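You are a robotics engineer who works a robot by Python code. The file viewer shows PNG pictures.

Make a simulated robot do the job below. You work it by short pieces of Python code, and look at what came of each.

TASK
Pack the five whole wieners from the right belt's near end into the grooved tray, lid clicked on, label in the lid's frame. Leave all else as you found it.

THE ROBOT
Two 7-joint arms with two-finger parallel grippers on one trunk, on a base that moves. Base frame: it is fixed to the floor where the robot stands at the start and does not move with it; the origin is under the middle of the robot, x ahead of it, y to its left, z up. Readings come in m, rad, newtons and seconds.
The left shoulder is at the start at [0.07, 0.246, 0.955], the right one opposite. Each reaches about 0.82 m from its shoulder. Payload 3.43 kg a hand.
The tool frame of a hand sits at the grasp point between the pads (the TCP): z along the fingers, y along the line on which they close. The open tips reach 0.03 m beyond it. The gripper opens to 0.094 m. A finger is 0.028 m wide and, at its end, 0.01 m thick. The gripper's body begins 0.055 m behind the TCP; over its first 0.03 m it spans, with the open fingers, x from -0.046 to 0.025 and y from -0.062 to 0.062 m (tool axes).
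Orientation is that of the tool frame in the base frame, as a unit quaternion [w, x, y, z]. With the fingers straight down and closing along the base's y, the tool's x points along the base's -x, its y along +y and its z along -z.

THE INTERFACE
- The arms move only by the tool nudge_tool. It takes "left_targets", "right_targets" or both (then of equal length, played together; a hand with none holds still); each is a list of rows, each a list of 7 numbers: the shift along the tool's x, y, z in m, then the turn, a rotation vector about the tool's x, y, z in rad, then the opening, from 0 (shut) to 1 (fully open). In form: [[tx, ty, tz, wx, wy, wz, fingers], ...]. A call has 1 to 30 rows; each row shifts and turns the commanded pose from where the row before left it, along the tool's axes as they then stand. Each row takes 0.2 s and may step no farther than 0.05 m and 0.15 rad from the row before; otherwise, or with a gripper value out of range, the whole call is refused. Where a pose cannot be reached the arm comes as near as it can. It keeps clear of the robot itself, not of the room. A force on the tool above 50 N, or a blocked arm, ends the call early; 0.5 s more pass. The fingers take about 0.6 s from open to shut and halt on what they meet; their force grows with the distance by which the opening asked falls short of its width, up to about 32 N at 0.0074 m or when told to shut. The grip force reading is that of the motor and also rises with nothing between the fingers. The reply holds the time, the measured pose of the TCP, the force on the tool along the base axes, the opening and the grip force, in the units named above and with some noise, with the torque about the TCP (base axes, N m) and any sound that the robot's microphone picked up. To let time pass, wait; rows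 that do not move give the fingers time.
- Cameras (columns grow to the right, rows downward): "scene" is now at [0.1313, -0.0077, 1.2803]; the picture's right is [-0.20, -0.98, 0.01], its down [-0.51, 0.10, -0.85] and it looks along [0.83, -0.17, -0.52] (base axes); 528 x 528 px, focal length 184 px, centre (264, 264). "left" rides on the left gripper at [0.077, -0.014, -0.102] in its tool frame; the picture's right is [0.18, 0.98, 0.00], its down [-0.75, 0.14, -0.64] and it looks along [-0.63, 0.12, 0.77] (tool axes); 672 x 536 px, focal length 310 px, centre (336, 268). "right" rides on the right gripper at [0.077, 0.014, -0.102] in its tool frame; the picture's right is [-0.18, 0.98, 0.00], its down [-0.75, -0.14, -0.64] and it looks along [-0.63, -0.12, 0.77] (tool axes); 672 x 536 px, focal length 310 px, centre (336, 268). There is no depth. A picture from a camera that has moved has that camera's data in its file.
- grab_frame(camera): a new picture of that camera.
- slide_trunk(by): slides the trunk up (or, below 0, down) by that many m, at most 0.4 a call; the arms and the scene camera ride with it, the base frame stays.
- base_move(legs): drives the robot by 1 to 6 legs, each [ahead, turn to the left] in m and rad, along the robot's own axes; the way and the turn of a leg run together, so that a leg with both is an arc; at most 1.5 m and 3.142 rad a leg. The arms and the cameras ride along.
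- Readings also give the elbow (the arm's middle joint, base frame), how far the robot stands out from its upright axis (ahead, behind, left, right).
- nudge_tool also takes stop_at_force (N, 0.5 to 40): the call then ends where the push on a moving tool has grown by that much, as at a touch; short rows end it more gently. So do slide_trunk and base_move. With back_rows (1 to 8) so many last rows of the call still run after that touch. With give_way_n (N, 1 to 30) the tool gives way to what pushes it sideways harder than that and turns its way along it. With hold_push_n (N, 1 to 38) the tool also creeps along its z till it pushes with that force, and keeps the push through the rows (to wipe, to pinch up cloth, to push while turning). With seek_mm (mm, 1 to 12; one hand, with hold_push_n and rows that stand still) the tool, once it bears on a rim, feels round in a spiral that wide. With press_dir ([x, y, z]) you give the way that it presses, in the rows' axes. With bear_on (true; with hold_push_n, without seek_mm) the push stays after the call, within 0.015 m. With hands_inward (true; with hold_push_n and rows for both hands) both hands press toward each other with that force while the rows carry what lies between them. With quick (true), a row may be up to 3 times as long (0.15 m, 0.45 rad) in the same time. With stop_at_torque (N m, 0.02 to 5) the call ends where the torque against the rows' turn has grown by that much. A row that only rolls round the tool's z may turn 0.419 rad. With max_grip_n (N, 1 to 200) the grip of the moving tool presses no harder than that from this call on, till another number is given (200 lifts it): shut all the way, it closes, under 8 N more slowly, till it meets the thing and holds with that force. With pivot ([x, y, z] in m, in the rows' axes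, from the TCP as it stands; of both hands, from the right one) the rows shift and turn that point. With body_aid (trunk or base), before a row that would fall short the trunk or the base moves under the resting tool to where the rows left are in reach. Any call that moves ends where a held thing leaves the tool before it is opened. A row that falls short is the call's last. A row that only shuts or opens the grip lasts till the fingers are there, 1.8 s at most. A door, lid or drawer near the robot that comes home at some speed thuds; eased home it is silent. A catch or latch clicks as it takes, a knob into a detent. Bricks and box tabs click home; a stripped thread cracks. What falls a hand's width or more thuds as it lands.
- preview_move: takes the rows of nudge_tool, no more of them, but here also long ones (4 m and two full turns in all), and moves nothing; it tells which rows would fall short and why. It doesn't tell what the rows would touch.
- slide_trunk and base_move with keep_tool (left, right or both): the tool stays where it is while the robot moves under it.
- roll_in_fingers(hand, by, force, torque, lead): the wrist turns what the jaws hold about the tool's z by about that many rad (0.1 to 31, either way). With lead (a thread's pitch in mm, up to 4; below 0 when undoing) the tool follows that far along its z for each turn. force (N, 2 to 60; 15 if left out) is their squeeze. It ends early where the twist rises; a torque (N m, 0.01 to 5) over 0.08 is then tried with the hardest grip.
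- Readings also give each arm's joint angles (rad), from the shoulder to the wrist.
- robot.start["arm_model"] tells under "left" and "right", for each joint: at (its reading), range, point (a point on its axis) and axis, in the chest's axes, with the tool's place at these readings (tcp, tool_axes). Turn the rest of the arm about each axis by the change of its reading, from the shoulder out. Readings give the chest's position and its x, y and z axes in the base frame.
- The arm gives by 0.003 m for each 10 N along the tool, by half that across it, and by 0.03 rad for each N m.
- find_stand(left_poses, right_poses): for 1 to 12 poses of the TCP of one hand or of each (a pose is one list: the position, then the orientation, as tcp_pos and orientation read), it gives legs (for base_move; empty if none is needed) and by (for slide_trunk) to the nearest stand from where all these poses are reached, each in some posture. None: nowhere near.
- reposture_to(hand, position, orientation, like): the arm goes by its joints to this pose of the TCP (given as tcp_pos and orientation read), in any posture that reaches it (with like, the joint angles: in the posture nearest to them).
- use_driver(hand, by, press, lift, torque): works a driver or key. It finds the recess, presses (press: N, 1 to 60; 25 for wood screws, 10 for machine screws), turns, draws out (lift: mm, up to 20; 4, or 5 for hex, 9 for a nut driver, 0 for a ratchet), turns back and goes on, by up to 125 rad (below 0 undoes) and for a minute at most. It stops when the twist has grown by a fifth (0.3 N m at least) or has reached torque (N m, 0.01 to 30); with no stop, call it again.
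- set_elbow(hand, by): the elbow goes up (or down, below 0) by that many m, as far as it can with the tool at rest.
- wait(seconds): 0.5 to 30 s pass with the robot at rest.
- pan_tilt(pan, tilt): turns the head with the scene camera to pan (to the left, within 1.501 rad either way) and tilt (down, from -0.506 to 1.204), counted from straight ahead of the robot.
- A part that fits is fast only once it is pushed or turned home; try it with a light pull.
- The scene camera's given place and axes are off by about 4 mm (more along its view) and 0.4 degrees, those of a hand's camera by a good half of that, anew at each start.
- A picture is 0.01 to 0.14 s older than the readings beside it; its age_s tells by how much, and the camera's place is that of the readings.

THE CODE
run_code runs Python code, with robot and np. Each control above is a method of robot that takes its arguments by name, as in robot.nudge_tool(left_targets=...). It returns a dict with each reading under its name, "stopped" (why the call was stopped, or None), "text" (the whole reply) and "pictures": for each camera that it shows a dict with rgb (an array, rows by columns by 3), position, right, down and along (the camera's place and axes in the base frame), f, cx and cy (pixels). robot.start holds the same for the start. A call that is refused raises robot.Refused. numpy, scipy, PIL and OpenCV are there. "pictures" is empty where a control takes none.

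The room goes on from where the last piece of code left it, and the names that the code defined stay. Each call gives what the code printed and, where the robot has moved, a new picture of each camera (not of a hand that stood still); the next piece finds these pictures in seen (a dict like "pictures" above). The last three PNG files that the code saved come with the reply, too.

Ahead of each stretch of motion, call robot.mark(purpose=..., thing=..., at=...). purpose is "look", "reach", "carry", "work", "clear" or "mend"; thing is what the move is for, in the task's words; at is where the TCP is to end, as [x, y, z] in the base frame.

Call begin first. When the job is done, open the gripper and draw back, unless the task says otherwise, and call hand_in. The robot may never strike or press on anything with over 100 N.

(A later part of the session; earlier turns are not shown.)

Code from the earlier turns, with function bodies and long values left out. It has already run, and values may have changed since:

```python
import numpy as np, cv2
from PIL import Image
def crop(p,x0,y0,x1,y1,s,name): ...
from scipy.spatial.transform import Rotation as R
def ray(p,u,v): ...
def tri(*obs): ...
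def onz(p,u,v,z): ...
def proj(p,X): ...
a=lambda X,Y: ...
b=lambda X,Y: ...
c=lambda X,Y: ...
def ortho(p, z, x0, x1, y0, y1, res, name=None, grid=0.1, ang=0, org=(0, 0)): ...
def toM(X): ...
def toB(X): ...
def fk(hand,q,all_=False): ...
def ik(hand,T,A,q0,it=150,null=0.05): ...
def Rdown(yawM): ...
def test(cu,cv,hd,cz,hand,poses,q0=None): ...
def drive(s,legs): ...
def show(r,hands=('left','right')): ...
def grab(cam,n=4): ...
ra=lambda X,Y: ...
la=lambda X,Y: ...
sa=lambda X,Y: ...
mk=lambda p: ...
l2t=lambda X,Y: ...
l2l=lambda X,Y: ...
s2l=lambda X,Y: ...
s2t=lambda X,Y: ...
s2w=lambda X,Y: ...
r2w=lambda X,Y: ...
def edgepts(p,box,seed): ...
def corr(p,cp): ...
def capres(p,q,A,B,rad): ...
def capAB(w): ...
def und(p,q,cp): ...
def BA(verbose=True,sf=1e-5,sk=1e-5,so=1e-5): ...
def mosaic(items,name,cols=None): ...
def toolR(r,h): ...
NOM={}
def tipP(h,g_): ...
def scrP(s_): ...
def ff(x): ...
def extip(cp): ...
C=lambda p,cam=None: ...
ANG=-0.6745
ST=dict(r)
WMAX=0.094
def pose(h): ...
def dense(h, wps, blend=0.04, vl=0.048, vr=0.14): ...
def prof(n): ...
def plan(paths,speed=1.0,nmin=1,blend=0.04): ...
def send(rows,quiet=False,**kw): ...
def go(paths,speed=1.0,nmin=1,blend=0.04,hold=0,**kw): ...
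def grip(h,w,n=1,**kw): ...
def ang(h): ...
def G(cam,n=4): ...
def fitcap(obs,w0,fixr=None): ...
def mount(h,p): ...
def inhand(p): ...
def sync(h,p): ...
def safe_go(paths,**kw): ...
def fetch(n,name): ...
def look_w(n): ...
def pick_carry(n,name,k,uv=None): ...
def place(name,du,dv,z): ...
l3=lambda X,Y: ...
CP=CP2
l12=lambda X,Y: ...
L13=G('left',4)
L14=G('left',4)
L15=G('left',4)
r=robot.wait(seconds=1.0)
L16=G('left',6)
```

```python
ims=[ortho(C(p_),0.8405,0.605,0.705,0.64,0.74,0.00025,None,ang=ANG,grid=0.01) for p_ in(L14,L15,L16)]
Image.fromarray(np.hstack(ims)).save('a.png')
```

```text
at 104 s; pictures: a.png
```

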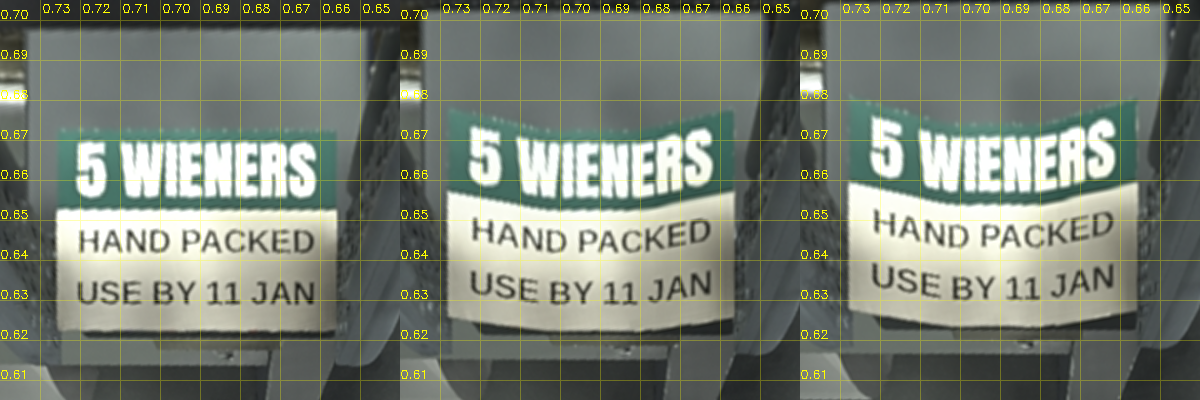

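```python
o=0.0655/WMAX
r=send({'left_targets':[[0.001,0,-0.0007,0,0,0,o]]*3+[[0,0,0,0,0,0,o]]*2})
L17=G('left',4);print(sync('left',L17))
ims=[ortho(C(p_),0.8405,0.605,0.705,0.64,0.74,0.00025,None,ang=ANG,grid=0.01) for p_ in(L14,L16,L17)]
Image.fromarray(np.hstack(ims)).save('a.png')
crop(L17,240,175,420,305,6,'b.png')
```

```text
t 104.8 stopped: None
  left M [0.6287 0.6919 0.8748] F [1.7, -2.5, 2.0] T [-0.04, -0.12, -0.03] w 0.0663 g 4.1 q [2.616, -0.262, 0.586, 2.171, -0.117, -0.468, 0.625] elb [0.48 0.76 1.36]
  >> left joints allow a turn about the tool's z of: [4.712, -0.175]
[0.6299 0.6912 0.8752]
at 105 s; pictures: scene, a.png, b.png
```

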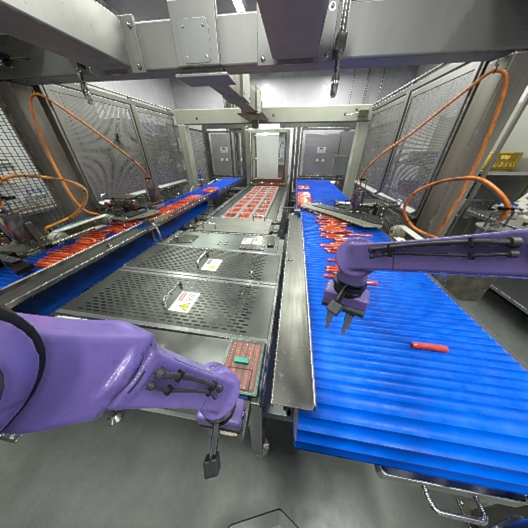

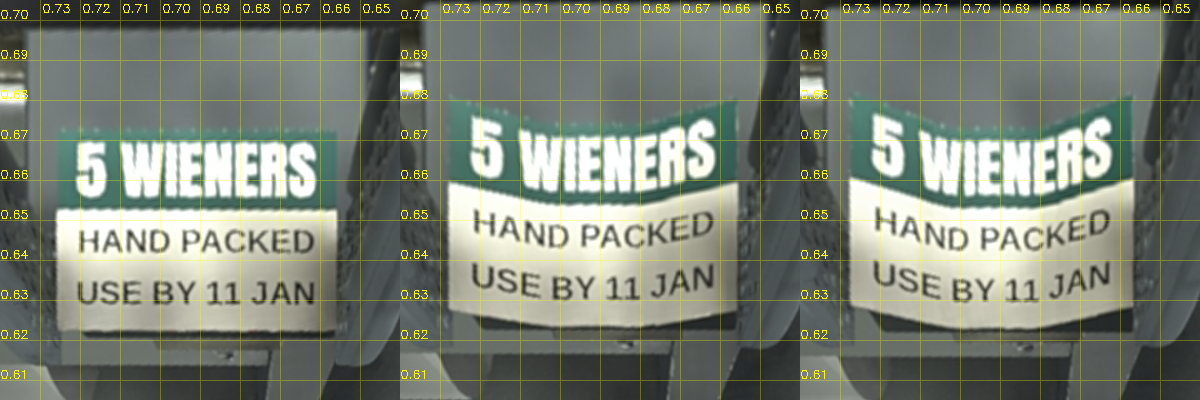

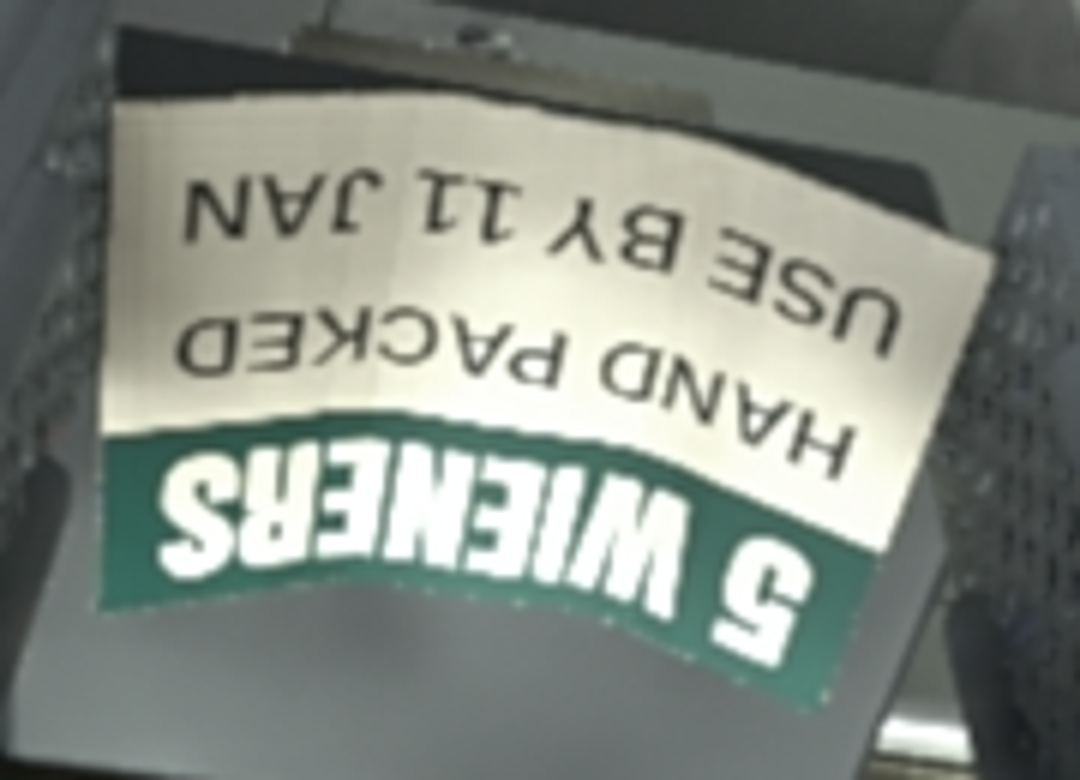

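```python
r=robot.wait(seconds=1.0);ST.update(r);show(r,['left']);print(toM(r['left_wrist_force']),toM(r['left_torque']))
L18=G('left',4);print(sync('left',L18))
ims=[ortho(C(p_),0.8405,0.605,0.705,0.64,0.74,0.00025,None,ang=ANG,grid=0.01) for p_ in(L14,L17,L18)]
Image.fromarray(np.hstack(ims)).save('a.png')
```

```text
t 105.8 stopped: None
  left M [0.6287 0.6919 0.8749] F [1.3, -1.6, 1.8] T [-0.1, -0.06, -0.02] w 0.066 g 3.5 q [2.618, -0.262, 0.586, 2.173, -0.117, -0.466, 0.625] elb [0.48 0.76 1.36]
[ 2.0145 -0.4378  1.8   ] [-0.0406 -0.1093 -0.02  ]
[0.6298 0.6912 0.8753]
at 106 s; pictures: scene, a.png
```

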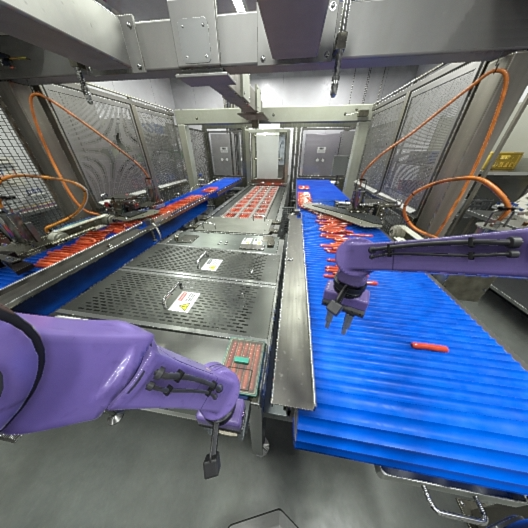

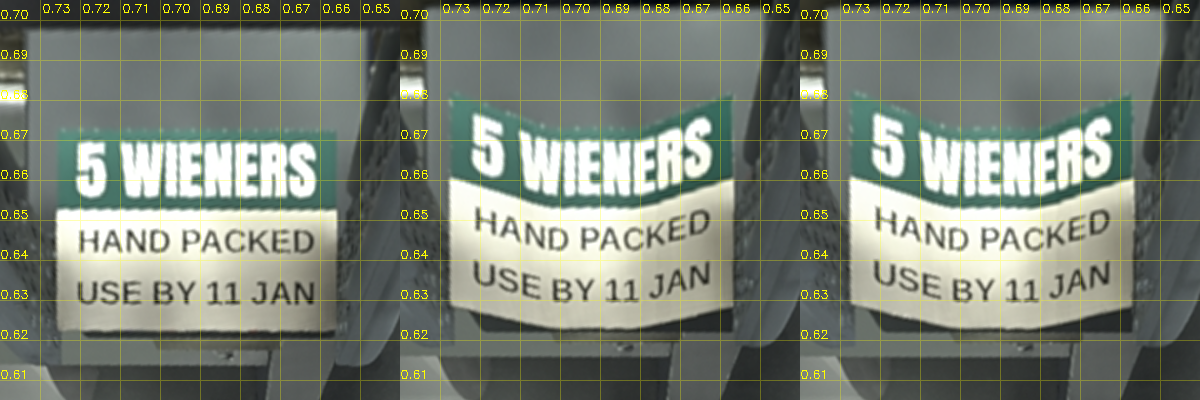

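```python
def Rt(th):
    t=np.radians(th);z=toB([np.cos(t),0,-np.sin(t)]);x=toB([0,1.,0]);return np.c_[x,np.cross(z,x),z]
def tcp_from_tip(tip,th):
    t=np.radians(th);return np.array(tip)-0.03*np.array([np.cos(t),0,-np.sin(t)])
def simpath(base,cz,q,wps,n=12):
    Cc=np.array([base[0],base[1],cz]);Rc=R.from_euler('z',base[2]).as_matrix()
    T,A=fk('left',q)
    for name,p,Rw in wps:
        T2=Rc.T@(toB(p)-Cc);A2=Rc.T@Rw;rv=R.from_matrix(A2@A.T).as_rotvec();em=0;dm=0
        for t in np.arange(1,n+1)/n:
            q2,e,pts=ik('left',T+t*(T2-T),R.from_rotvec(rv*t).as_matrix()@A,q,it=25);em=max(em,e);dm=max(dm,np.abs(q2-q).max());q=q2
        T,A=T2,A2
        print('   ',name,'e %.4f dq %.2f'%(em,dm),q.round(2),'elb',pts[3].round(2),'wr',pts[5].round(2))
cur=ST['robot x, y, heading']
wps=[('pre',tcp_from_tip([0.60,0.691,0.845],15),Rt(15)),('pinch',tcp_from_tip([0.634,0.691,0.8405],15),Rt(15)),('place',tcp_from_tip([0.753,0.698,0.868],40),Rt(40)),('press',[0.757,0.698,0.875],Rdown(90))]
for leg in([-0.15,0],[-0.2,0],[-0.25,0],[-0.2,-0.4],[-0.25,-0.5]):
    bs=drive(cur,[leg]);print(leg,toM([bs[0],bs[1],0]),bs)
    simpath(bs,1.135,np.array(ST['left_joint angles']),wps)
def P7(p,A):
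    q=R.from_matrix(A).as_quat();return [*toB(p).tolist(),float(q[3]),float(q[0]),float(q[1]),float(q[2])]
print(robot.find_stand(left_poses=[P7(p,A) for _,p,A in wps])['text'])
print(robot.find_stand(right_poses=[P7(p,A) for _,p,A in wps[:3]])['text'])
```

```text
[-0.15, 0] [0.181  0.4911 0.    ] [ 0.448   0.2705 -0.333 ]
    pre e 0.2234 dq 1.30 [ 2.06 -0.38  0.3   2.27 -0.47  1.91 -2.24] elb [0.32 0.12 0.1 ] wr [ 0.26  0.12 -0.23]
    pinch e 0.0000 dq 0.01 [ 2.04 -0.33  0.3   2.16 -0.44  1.78 -2.23] elb [0.33 0.13 0.1 ] wr [ 0.29  0.11 -0.24]
    place e 0.0000 dq 0.11 [ 2.24 -0.12  0.44  1.81  0.26  0.56 -2.27] elb [0.32 0.19 0.15] wr [ 0.45  0.06 -0.13]
    press e 0.0310 dq 0.32 [ 1.96 -0.38  0.17  0.88  0.32 -1.23 -1.15] elb [0.33 0.13 0.07] wr [ 0.61  0.   -0.07]
[-0.2, 0] [0.1339 0.4743 0.    ] [ 0.4008  0.2869 -0.333 ]
    pre e 0.0541 dq 0.55 [ 2.08 -0.38  0.24  2.15 -2.51 -1.71  2.08] elb [0.32 0.12 0.1 ] wr [ 0.31  0.12 -0.23]
    pinch e 0.0000 dq 0.01 [ 2.06 -0.38  0.22  2.03 -2.57 -1.58  2.02] elb [0.32 0.12 0.1 ] wr [ 0.34  0.11 -0.24]
    place e 0.0029 dq 0.12 [ 2.21 -0.29  0.27  1.61 -2.84 -0.36  1.46] elb [0.31 0.15 0.14] wr [ 0.5   0.06 -0.13]
    press e 0.1099 dq 0.48 [ 1.52 -0.38 -0.8   0.14 -2.84  1.69  1.06] elb [ 0.35  0.15 -0.02] wr [ 0.68  0.07 -0.07]
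[-0.25, 0] [0.0868 0.4576 0.    ] [ 0.3535  0.3032 -0.333 ]
    pre e 0.0311 dq 0.55 [ 2.07 -0.38  0.17  2.01 -2.63 -1.53  2.05] elb [0.32 0.13 0.1 ] wr [ 0.36  0.12 -0.23]
    pinch e 0.0000 dq 0.01 [ 2.04 -0.38  0.16  1.88 -2.67 -1.41  2.  ] elb [0.33 0.13 0.09] wr [ 0.39  0.11 -0.24]
    place e 0.0145 dq 0.19 [ 2.09 -0.26  0.24  1.37 -2.82 -0.21  1.3 ] elb [0.33 0.16 0.11] wr [ 0.55  0.06 -0.13]
    press e 0.0750 dq 0.45 [ 1.56 -0.38 -0.76  0.26 -2.81  1.57  1.05] elb [ 0.35  0.16 -0.04] wr [ 0.67  0.06 -0.07]
[-0.2, -0.4] [0.1256 0.5133 0.    ] [ 0.4187  0.3224 -0.733 ]
    pre e 0.0281 dq 0.54 [ 2.02 -0.38  0.08  2.36 -2.09 -1.99  2.47] elb [0.33 0.13 0.09] wr [ 0.25  0.19 -0.23]
    pinch e 0.0000 dq 0.01 [ 2.03 -0.38  0.03  2.27 -2.2  -1.84  2.39] elb [0.33 0.13 0.09] wr [ 0.28  0.19 -0.24]
    place e 0.0017 dq 0.16 [ 2.34 -0.12  0.02  1.98 -2.84 -0.6   1.75] elb [0.3  0.2  0.18] wr [ 0.45  0.21 -0.13]
    press e 0.0000 dq 0.16 [ 2.04 -0.31 -0.38  1.2  -2.84  1.13  1.04] elb [0.34 0.16 0.1 ] wr [ 0.62  0.22 -0.07]
[-0.25, -0.5] [0.0759 0.5187 0.    ] [ 0.3833  0.3577 -0.833 ]
    pre e 0.0235 dq 0.54 [ 2.02 -0.38 -0.04  2.3  -2.16 -1.83  2.47] elb [0.33 0.13 0.09] wr [ 0.28  0.22 -0.23]
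    pinch e 0.0000 dq 0.01 [ 2.01 -0.37 -0.09  2.21 -2.25 -1.7   2.41] elb [0.33 0.13 0.09] wr [ 0.31  0.22 -0.24]
    place e 0.0050 dq 0.20 [ 2.3   0.01 -0.04  1.88 -2.84 -0.53  1.66] elb [0.31 0.24 0.17] wr [ 0.47  0.26 -0.13]
    press e 0.0000 dq 0.17 [ 1.93 -0.2  -0.51  1.01 -2.84  1.25  1.03] elb [0.35 0.19 0.07] wr [ 0.64  0.28 -0.07]
legs: []
by: 0.0
legs: [[0.0, 0.785], [0.1061, 0.0], [0.0, -0.785]]
by: 0.0
at 106 s; pictures: scene
```

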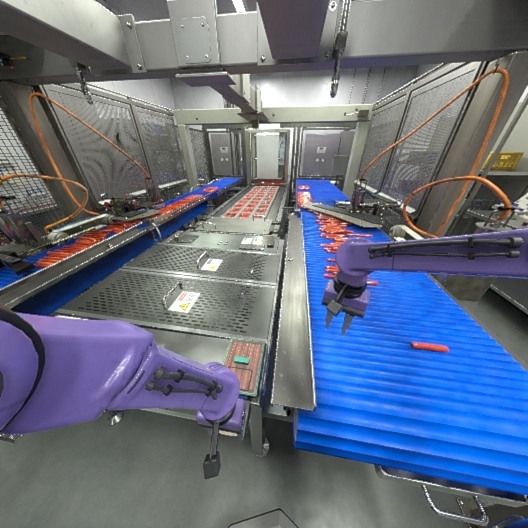

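```python
robot.mark(purpose='mend',thing='label',at=list(map(float,ST['left_tcp_pos'])))
r=send({'left_targets':[[-0.0007,0,0,0,0,0,w_/WMAX] for w_ in(0.069,0.074,0.088)]})
L19=G('left',4);print(sync('left',L19))
ims=[ortho(C(p_),0.8405,0.605,0.705,0.64,0.74,0.00025,None,ang=ANG,grid=0.01) for p_ in(L13,L18,L19)]
Image.fromarray(np.hstack(ims)).save('a.png')
```

```text
t 107.0 stopped: None
  left M [0.6291 0.6922 0.8737] F [-0.4, 0.0, 0.8] T [-0.01, 0.01, 0.0] w 0.0881 g 0.1 q [2.608, -0.26, 0.585, 2.164, -0.113, -0.478, 0.625] elb [0.49 0.76 1.36]
  >> left joints allow a turn about the tool's z of: [4.712, -0.175]
[0.6296 0.6923 0.8751]
at 107 s; pictures: scene, left, a.png
```

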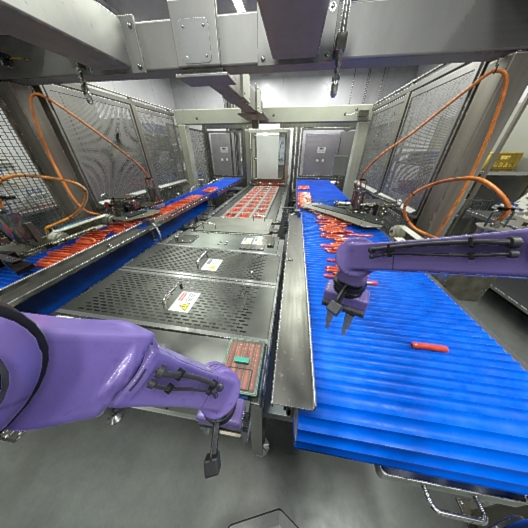

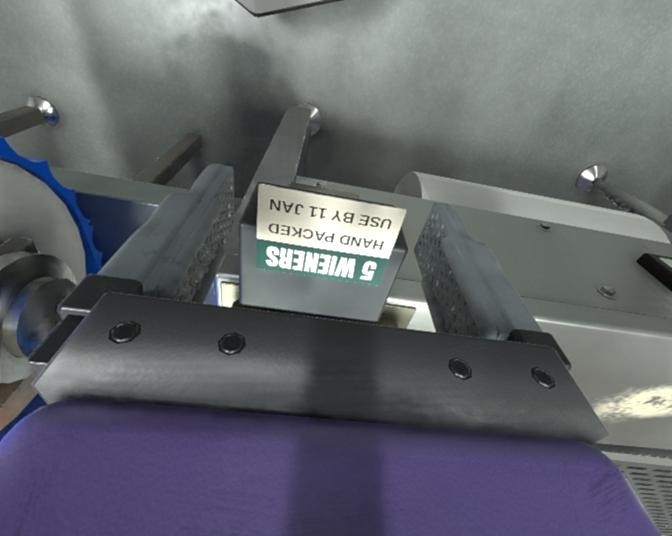

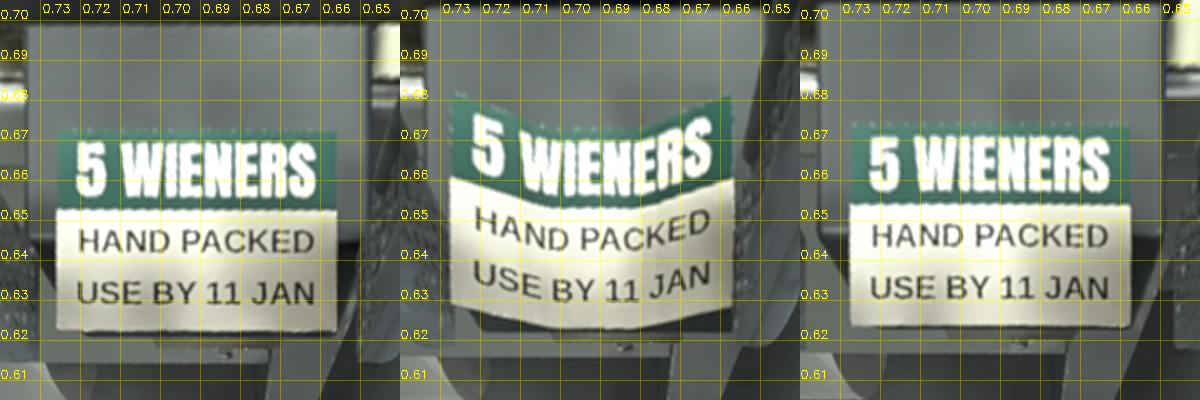

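```python
legs=[[-0.05,0.0],[-0.125,-0.25]]
bs=drive(cur,legs);print(toM([bs[0],bs[1],0]),bs)
wps=[('yaw',[0.53,0.66,0.885],Rt(85))]+wps
simpath(bs,1.135,np.array(ST['left_joint angles']),wps,n=20)
robot.mark(purpose='reach',thing='label',at=toB(tcp_from_tip([0.634,0.691,0.8405],10)).tolist())
r=robot.base_move(legs=legs);ST.update(r);show(r);print(r['robot x, y, heading'],ang('left'))
```

```text
[0.1534 0.4978 0.    ] [ 0.4307  0.293  -0.583 ]
    yaw e 0.0000 dq 0.06 [ 2.54  0.16  0.43  2.26 -0.83 -0.53 -0.36] elb [0.26 0.27 0.22] wr [ 0.37  0.13 -0.06]
    pre e 0.0163 dq 0.41 [ 2.04 -0.38  0.15  2.35 -0.37  2.01 -2.1 ] elb [0.33 0.13 0.09] wr [ 0.25  0.17 -0.23]
    pinch e 0.0000 dq 0.01 [ 2.04 -0.32  0.14  2.25 -0.36  1.88 -2.09] elb [0.33 0.14 0.09] wr [ 0.28  0.17 -0.24]
    place e 0.0000 dq 0.06 [ 2.31  0.    0.23  1.95  0.14  0.63 -2.07] elb [0.31 0.23 0.17] wr [ 0.45  0.16 -0.13]
    press e 0.0000 dq 0.09 [ 2.07 -0.33 -0.16  1.15  0.68 -1.1  -1.38] elb [0.33 0.15 0.1 ] wr [ 0.62  0.14 -0.07]
t 110.5 stopped: None
  left M [0.4908 0.566  0.8755] F [-0.4, 0.7, 1.0] T [-0.02, -0.01, 0.01] w 0.0881 g 0.0 q [2.56, -0.187, 0.607, 2.164, -0.312, -0.511, 0.803] elb [0.38 0.69 1.36]
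  right M [0.6211 0.2635 1.0697] F [-0.1, 0.3, 0.4] T [0.0, -0.03, 0.02] w 0.0309 g 0.0 q [2.957, 0.468, 0.18, 1.984, -0.188, -1.302, 1.426] elb [0.33 0.14 1.38]
[0.4289, 0.2895, -0.581] (165.67, array([-0.0102, -0.0002, -0.9999]))
at 110 s; pictures: scene, right, left
```

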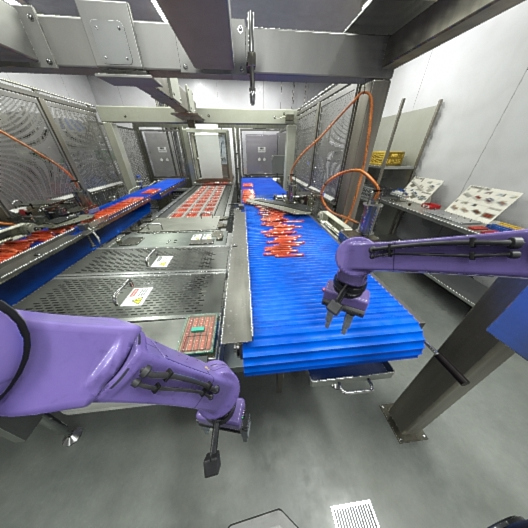

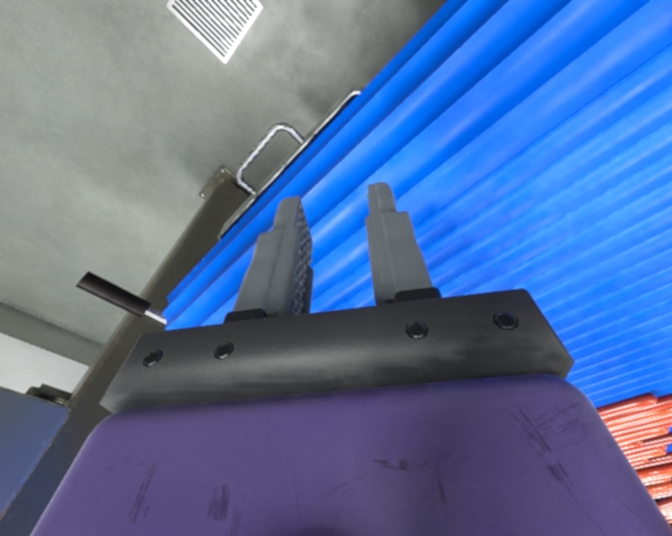

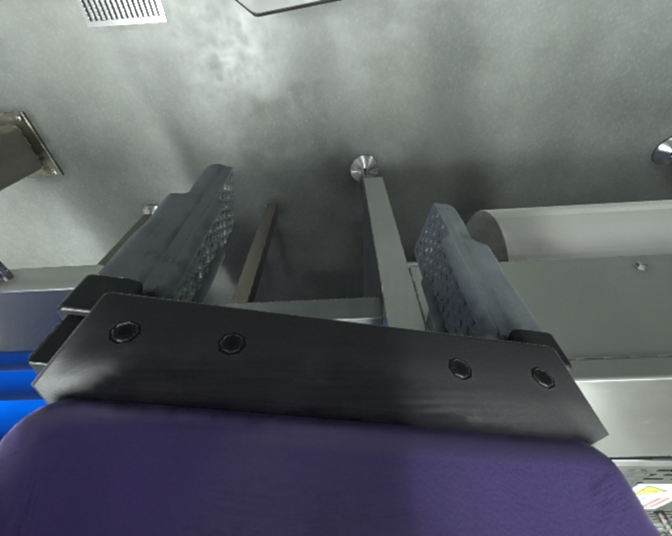

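```python
TH=12
pre=tcp_from_tip([0.606,0.691,0.8475],TH)
V={'direct':[(pre,Rt(TH),0.026)],
   'yawfirst':[([0.535,0.64,0.875],Rt(75),0.04),(pre,Rt(TH),0.026)],
   'yawfirst2':[([0.56,0.68,0.875],Rt(65),0.04),(pre,Rt(TH),0.026)]}
for k,w_ in V.items():
    rows,tr=plan({'left':w_},blend=0.05)
    extra=[]
    Tp,Ap=toB(pre),Rt(TH)
    for p_,A_ in[(tcp_from_tip([0.634,0.691,0.842],TH),Rt(TH)),(tcp_from_tip([0.753,0.698,0.868],40),Rt(40))]:
        extra.append([*(Ap.T@(toB(p_)-Tp)).tolist(),*R.from_matrix(Ap.T@A_).as_rotvec().tolist(),0.2]);Tp,Ap=toB(p_),A_
    pv=robot.preview_move(left_targets=rows['left_targets']+extra);print(k,len(rows['left_targets']),pv['text'],pv.keys())
    simpath(ST['robot x, y, heading'],1.135,np.array(ST['left_joint angles']),[('w',a_[0],a_[1]) for a_ in w_],n=20)
bs=ST['robot x, y, heading'];Cc=np.array(ST['chest position']);Rc=np.array(ST['chest axes']).T
q0=np.array(ST['left_joint angles'])
for seed in([2.04,-0.3,0.15,2.35,-0.37,2.0,-2.1],[2.0,0.1,0.3,2.35,0,2.0,-2.1],[1.9,0.5,0.4,2.35,0,2.0,-2.1]):
    q1,e,pts=ik('left',Rc.T@(toB(pre)-Cc),Rc.T@Rt(TH),seed,null=0);print(q1,e,pts[3])
    print(np.array([toM(Rc@fk('left',q0+t*(q1-q0))[0]+Cc) for t in np.linspace(0,1,7)]).T)
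```

```text
direct 16 every row is in reach dict_keys(['stopped', 'text', 'every row is in reach', 'pictures'])
    w e 0.0120 dq 0.33 [ 2.   -0.38  0.13  2.32 -2.14 -2.09  2.43] elb [0.33 0.13 0.08] wr [ 0.25  0.17 -0.24]
yawfirst 20 every row is in reach dict_keys(['stopped', 'text', 'every row is in reach', 'pictures'])
    w e 0.0000 dq 0.06 [ 2.64 -0.16  0.39  2.32 -1.22 -0.16  0.03] elb [0.24 0.18 0.23] wr [ 0.34  0.11 -0.08]
    w e 0.0255 dq 0.45 [ 2.   -0.38  0.13  2.32 -0.42  2.09 -2.14] elb [0.33 0.13 0.08] wr [ 0.25  0.17 -0.24]
yawfirst2 19 every row is in reach dict_keys(['stopped', 'text', 'every row is in reach', 'pictures'])
    w e 0.0222 dq 0.27 [ 2.69 -0.38  0.22  2.37 -0.53  0.26 -0.82] elb [0.22 0.12 0.22] wr [ 0.34  0.16 -0.09]
    w e 0.0051 dq 0.19 [ 2.   -0.38  0.13  2.32 -0.42  2.09 -2.14] elb [0.33 0.13 0.08] wr [ 0.25  0.17 -0.24]
[ 2.0012 -0.3814  0.1287  2.3231 -0.4196  2.0956 -2.138 ] 5.788509967120344e-16 [0.3312 0.1264 0.0821]
[[0.4946 0.5108 0.5338 0.558  0.5769 0.5845 0.5767]
 [0.5612 0.5421 0.5386 0.5535 0.5865 0.6341 0.691 ]
 [0.8702 0.8374 0.8183 0.8116 0.816  0.8306 0.8537]]
[ 2.0012 -0.3814  0.1287  2.3231 -0.4196  2.0956 -2.138 ] 5.622700802283627e-16 [0.3312 0.1264 0.0821]
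[[0.4946 0.5108 0.5338 0.558  0.5769 0.5845 0.5767]
 [0.5612 0.5421 0.5386 0.5535 0.5865 0.6341 0.691 ]
 [0.8702 0.8374 0.8183 0.8116 0.816  0.8306 0.8537]]
[ 1.9838 -0.2665  0.1558  2.323  -0.5196  2.1362 -2.2622] 2.9216563151506443e-16 [0.3425 0.157  0.0822]
[[0.4946 0.5128 0.5371 0.562  0.5808 0.5872 0.5767]
 [0.5612 0.5388 0.5322 0.5452 0.5783 0.6287 0.691 ]
 [0.8702 0.8405 0.825  0.8208 0.8255 0.8371 0.8537]]
at 110 s; pictures: scene
```

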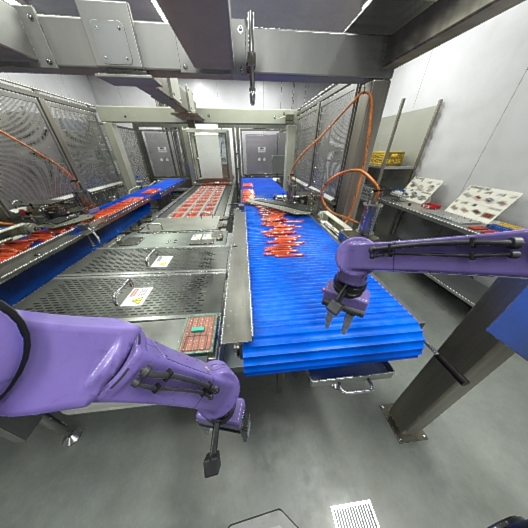

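```python
w_=[([0.53,0.645,0.875],Rt(78),0.04),(pre,Rt(TH),0.026)]
rows,tr=plan({'left':w_},blend=0.04)
extra=[];Tp,Ap=toB(pre),Rt(TH)
for p_,A_ in[(tcp_from_tip([0.634,0.691,0.842],TH),Rt(TH)),(tcp_from_tip([0.753,0.698,0.868],40),Rt(40)),([0.755,0.698,0.875],Rt(85))]:
    extra.append([*(Ap.T@(toB(p_)-Tp)).tolist(),*R.from_matrix(Ap.T@A_).as_rotvec().tolist(),0.2]);Tp,Ap=toB(p_),A_
pv=robot.preview_move(left_targets=rows['left_targets']+extra)['text'];print(pv)
if 'every row' in pv:
    r=send(rows)
    L20=G('left',4);print(sync('left',L20),ang('left'),toM(C(L20)['position']))
    crop(L20,220,40,460,300,4,'b.png')
    LABC=[[0.6225,0.7258,0.8405],[0.6225,0.6558,0.8405],[0.6725,0.6558,0.8405],[0.6725,0.7258,0.8405]]
    print((proj(C(L20),toB(LABC))-[220,40])*4)
```

```text
left hand would fall short: row 23 (row 23: the arm would meet the robot's body; short by 0.003 m and 0.07 rad; another posture of the arm reaches the last pose; with body_aid the robot looks for a place from which the rows are in reach)
at 110 s; pictures: scene
```

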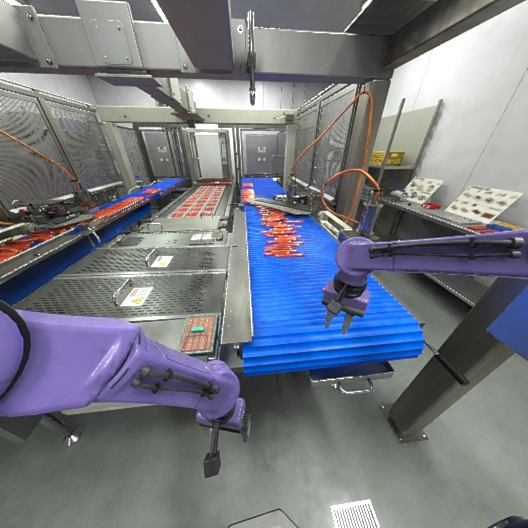

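```python
def prev_with(w_,tail,blend=0.04):
    rows,tr=plan({'left':w_},blend=blend)
    extra=[];Tp,Ap=toB(w_[-1][0]),w_[-1][1]
    for p_,A_ in tail:
        extra.append([*(Ap.T@(toB(p_)-Tp)).tolist(),*R.from_matrix(Ap.T@A_).as_rotvec().tolist(),0.2]);Tp,Ap=toB(p_),A_
    return rows,len(rows['left_targets']),robot.preview_move(left_targets=rows['left_targets']+extra)['text']
tail=[(tcp_from_tip([0.634,0.691,0.842],TH),Rt(TH)),(tcp_from_tip([0.64,0.691,0.88],25),Rt(25)),(tcp_from_tip([0.753,0.698,0.868],40),Rt(40)),(tcp_from_tip([0.755,0.698,0.845],60),Rt(60)),(tcp_from_tip([0.755,0.698,0.845],75),Rt(75)),([0.755,0.698,0.875],Rt(90))]
V['y3']=w_
V['y4']=[([0.55,0.69,0.875],Rt(70),0.04),(pre,Rt(TH),0.026)]
V['y5']=[([0.51,0.60,0.875],Rt(85),0.04),(pre,Rt(TH),0.026)]
for k,v_ in V.items():print(k,prev_with(v_,tail)[1:])
```

```text
direct (16, "left hand would fall short: row 22 (row 22: the arm would meet the robot's body; short by 0.005 m and 0.157 rad; another posture of the arm reaches the last pose; with body_aid the robot looks for a place from which the rows are in reach)")
yawfirst (20, "left hand would fall short: row 26 (row 26: the arm would meet the robot's body; short by 0.005 m and 0.157 rad; another posture of the arm reaches the last pose; with body_aid the robot looks for a place from which the rows are in reach)")
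yawfirst2 (19, "left hand would fall short: row 25 (row 25: the arm would meet the robot's body; short by 0.005 m and 0.157 rad; another posture of the arm reaches the last pose; with body_aid the robot looks for a place from which the rows are in reach)")
y3 (20, "left hand would fall short: row 26 (row 26: the arm would meet the robot's body; short by 0.005 m and 0.157 rad; another posture of the arm reaches the last pose; with body_aid the robot looks for a place from which the rows are in reach)")
y4 (19, "left hand would fall short: row 25 (row 25: the arm would meet the robot's body; short by 0.005 m and 0.157 rad; another posture of the arm reaches the last pose; with body_aid the robot looks for a place from which the rows are in reach)")
y5 (21, "left hand would fall short: row 27 (row 27: the arm would meet the robot's body; short by 0.005 m and 0.157 rad; another posture of the arm reaches the last pose; with body_aid the robot looks for a place from which the rows are in reach)")
at 110 s; pictures: scene
```

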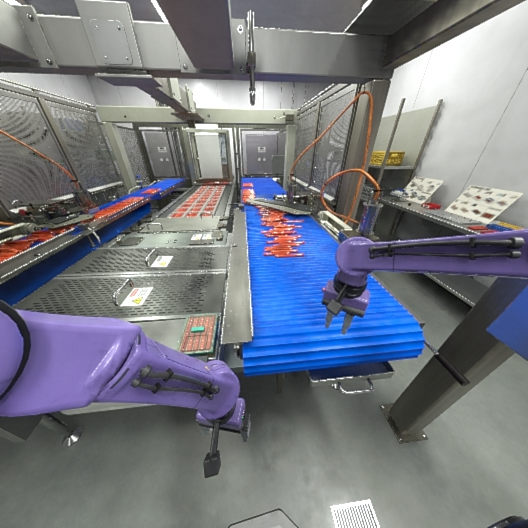

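```python
rows,n,pv=prev_with(V['y3'],tail[:-1]);print(pv)
if 'every row' in pv:
    r=send(rows)
    L20=G('left',4);print(sync('left',L20),ang('left'),toM(C(L20)['position']))
    crop(L20,220,40,460,300,4,'b.png')
    LABC=[[0.6225,0.7258,0.8405],[0.6225,0.6558,0.8405],[0.6725,0.6558,0.8405],[0.6725,0.7258,0.8405]]
    print((proj(C(L20),toB(LABC))-[220,40])*4)
```

```text
every row is in reach
t 115.8 stopped: None
  left M [0.5747 0.6924 0.8537] F [-0.7, 0.1, 0.2] T [0.0, -0.02, 0.01] w 0.0255 g 0.1 q [1.824, 0.312, 0.354, 2.304, -2.59, -2.131, 1.796] elb [0.47 0.85 1.18]
  >> left joints allow a turn about the tool's z of: [1.92, -1.571]
[0.5751 0.6912 0.8525] (90.03, array([ 0.978 ,  0.0008, -0.2085])) [0.4779 0.7626 0.8608]
[[490.1373 327.3909]
 [394.3287 834.3596]
 [463.9664 678.752 ]
 [556.0574 245.0384]]
at 116 s; pictures: scene, left, b.png
```

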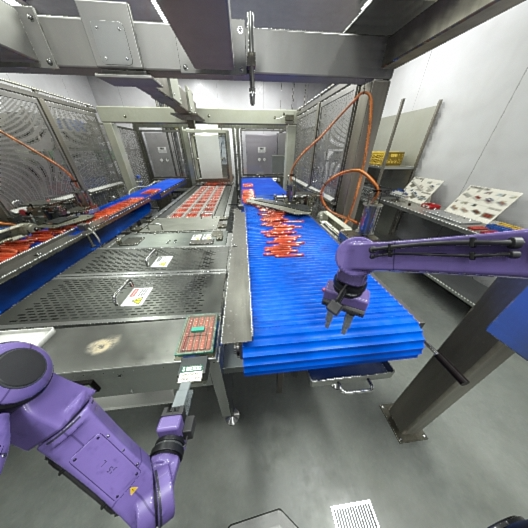

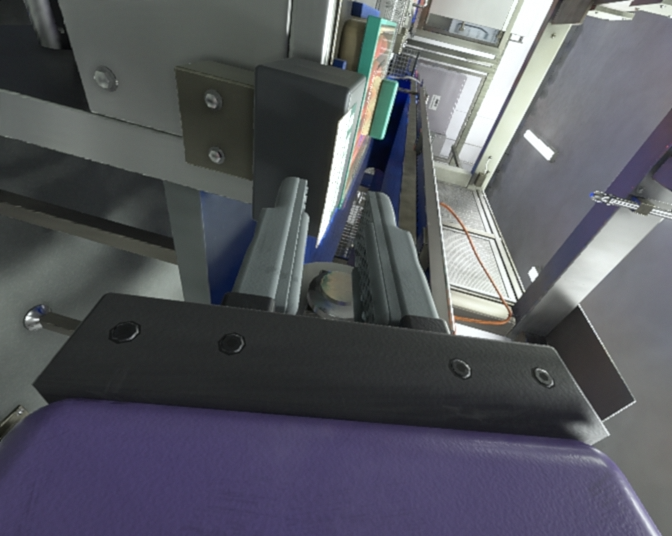

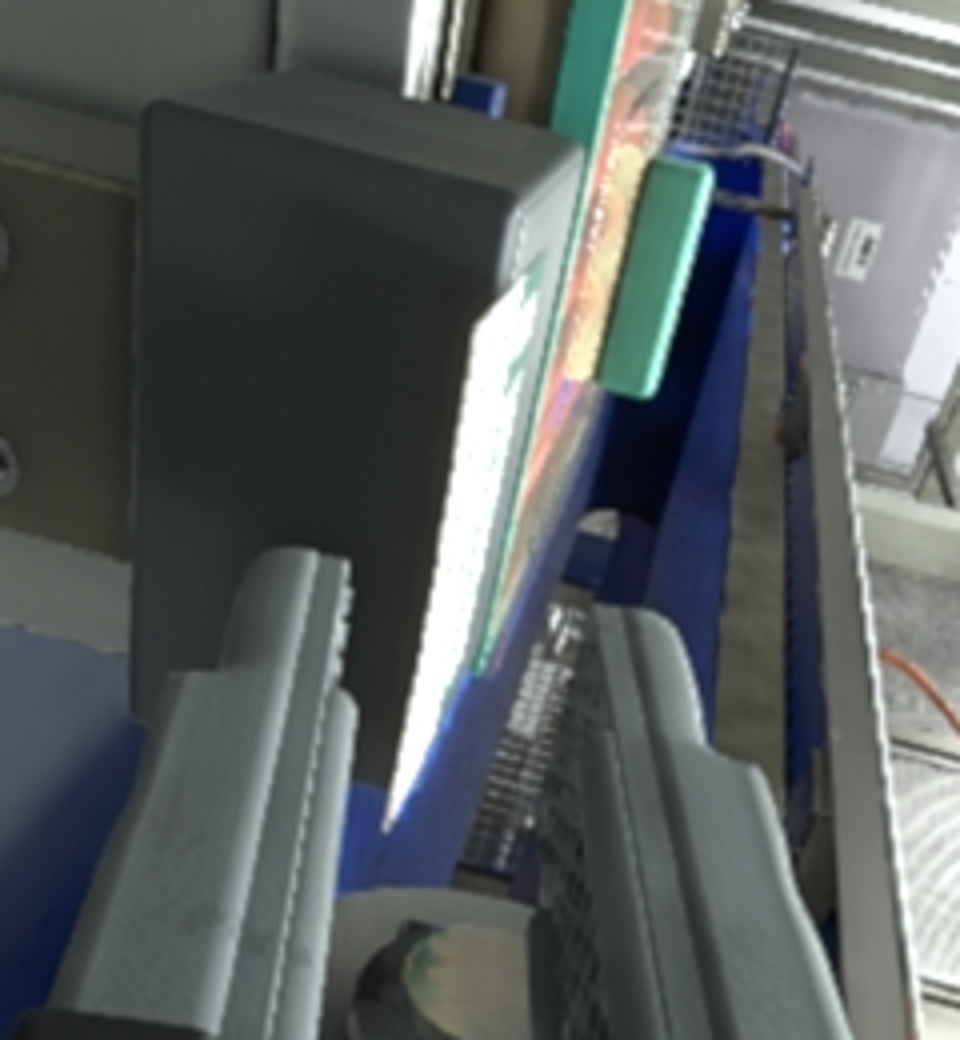

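```python
pin=tcp_from_tip([0.6345,0.691,0.8395],2)
rows,n,pv=prev_with([(pin,Rt(2),0.018)],tail[1:-1]);print(pv)
if 'every row' in pv:
    r=go({'left':[(pin,Rt(2),0.018)]},speed=0.45)
    L21=G('left',4);print(sync('left',L21),ang('left'),pin)
    crop(L21,220,80,460,320,4,'b.png')
    LABC=np.array(LABC);LABC[:,2]=0.839
    print((proj(C(L21),toB(LABC))-[220,80])*4)
    camL=corr(NOM['left'],CP['left'][:6])
    print((proj(camL,np.array([[0.035,0,0.018],[-0.035,0,0.018],[-0.035,0,0.068],[0.035,0,0.068]]))-[220,80])*4)
```

```text
every row is in reach
t 117.3 stopped: None
  left M [0.607  0.6913 0.8409] F [-0.4, -0.5, -0.4] T [0.0, 0.01, 0.01] w 0.0195 g 0.1 q [1.709, 0.239, 0.344, 2.105, -2.559, -2.292, 1.95] elb [0.48 0.83 1.15]
  >> left joints allow a turn about the tool's z of: [5.411, -1.222]
[0.6064 0.6904 0.8402] (90.05, array([ 0.9993,  0.0008, -0.037 ])) [0.6045 0.691  0.8405]
[[513.2514 262.8198]
 [393.8327 826.0104]
 [418.5874 607.2229]
 [514.4366 125.0926]]
[[517.8624 262.029 ]
 [399.1727 819.0031]
 [411.0679 601.411 ]
 [503.0367 122.532 ]]
at 117 s; pictures: scene, left, b.png
```

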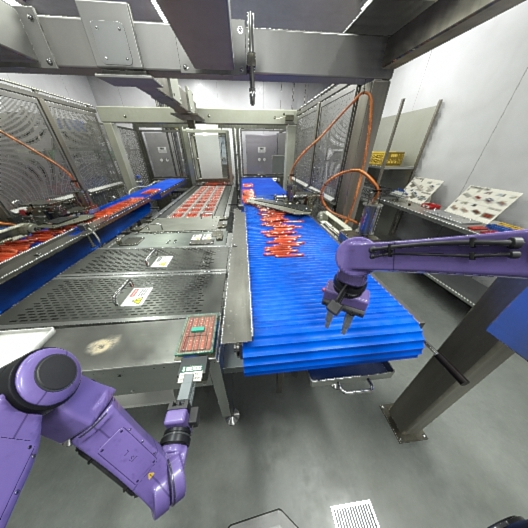

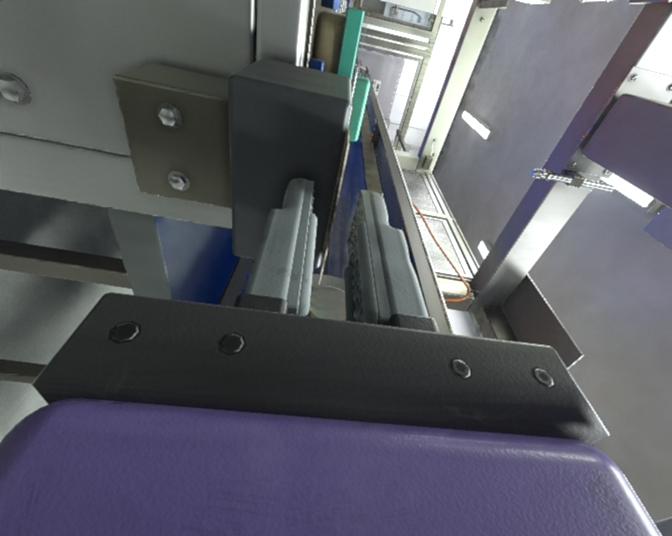

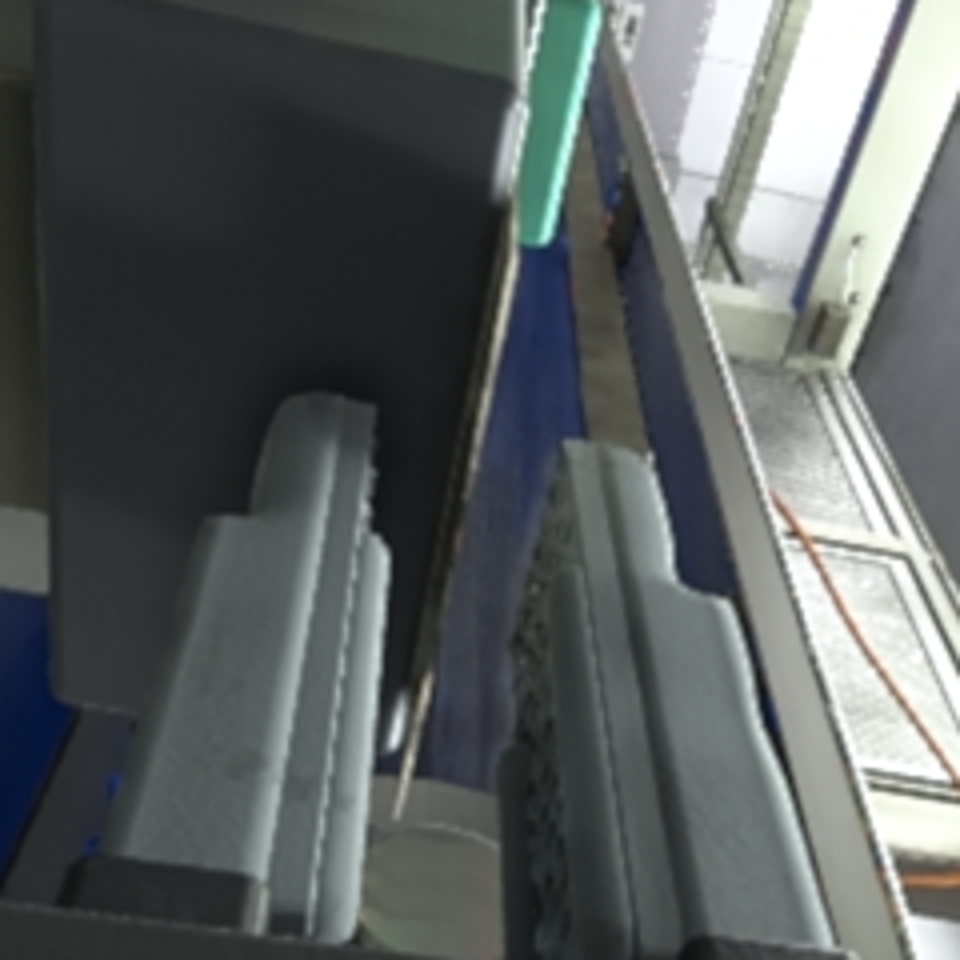

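```python
r=grip('left',0,max_grip_n=30)
robot.mark(purpose='carry',thing='label',at=toB(tcp_from_tip([0.753,0.698,0.868],40)).tolist())
p=toM(ST['left_tcp_pos'])
r=go({'left':[(tcp_from_tip([p[0]+0.03,0.691,0.856],10),Rt(10),0)]},speed=0.2)
L22=G('left',4);print(sync('left',L22),ang('left'))
crop(L22,220,80,460,320,4,'b.png')
S4=G('scene');crop(S4,150,305,240,420,8,'a.png')
```

```text
t 118.2 stopped: None
  left M [0.6072 0.6911 0.8413] F [1.3, -0.3, 3.0] T [-0.05, -0.12, -0.03] w 0.0004 g 31.9 q [1.703, 0.243, 0.346, 2.103, -2.56, -2.3, 1.951] elb [0.48 0.83 1.14]
  >> left joints allow a turn about the tool's z of: [5.411, -1.222]
t 120.1 stopped: None
  left M [0.608  0.6905 0.8482] F [-1.6, -8.3, -38.8] T [0.68, 1.0, -0.12] w 0.0004 g 32.1 q [1.904, 0.168, 0.307, 2.236, -2.545, -1.986, 1.854] elb [0.48 0.81 1.2 ]
  >> left joints allow a turn about the tool's z of: [1.571, -1.571]
[0.6059 0.6896 0.8479] (89.94, array([ 0.9723, -0.001 , -0.2337]))
at 120 s; pictures: scene, right, left, b.png, a.png
```

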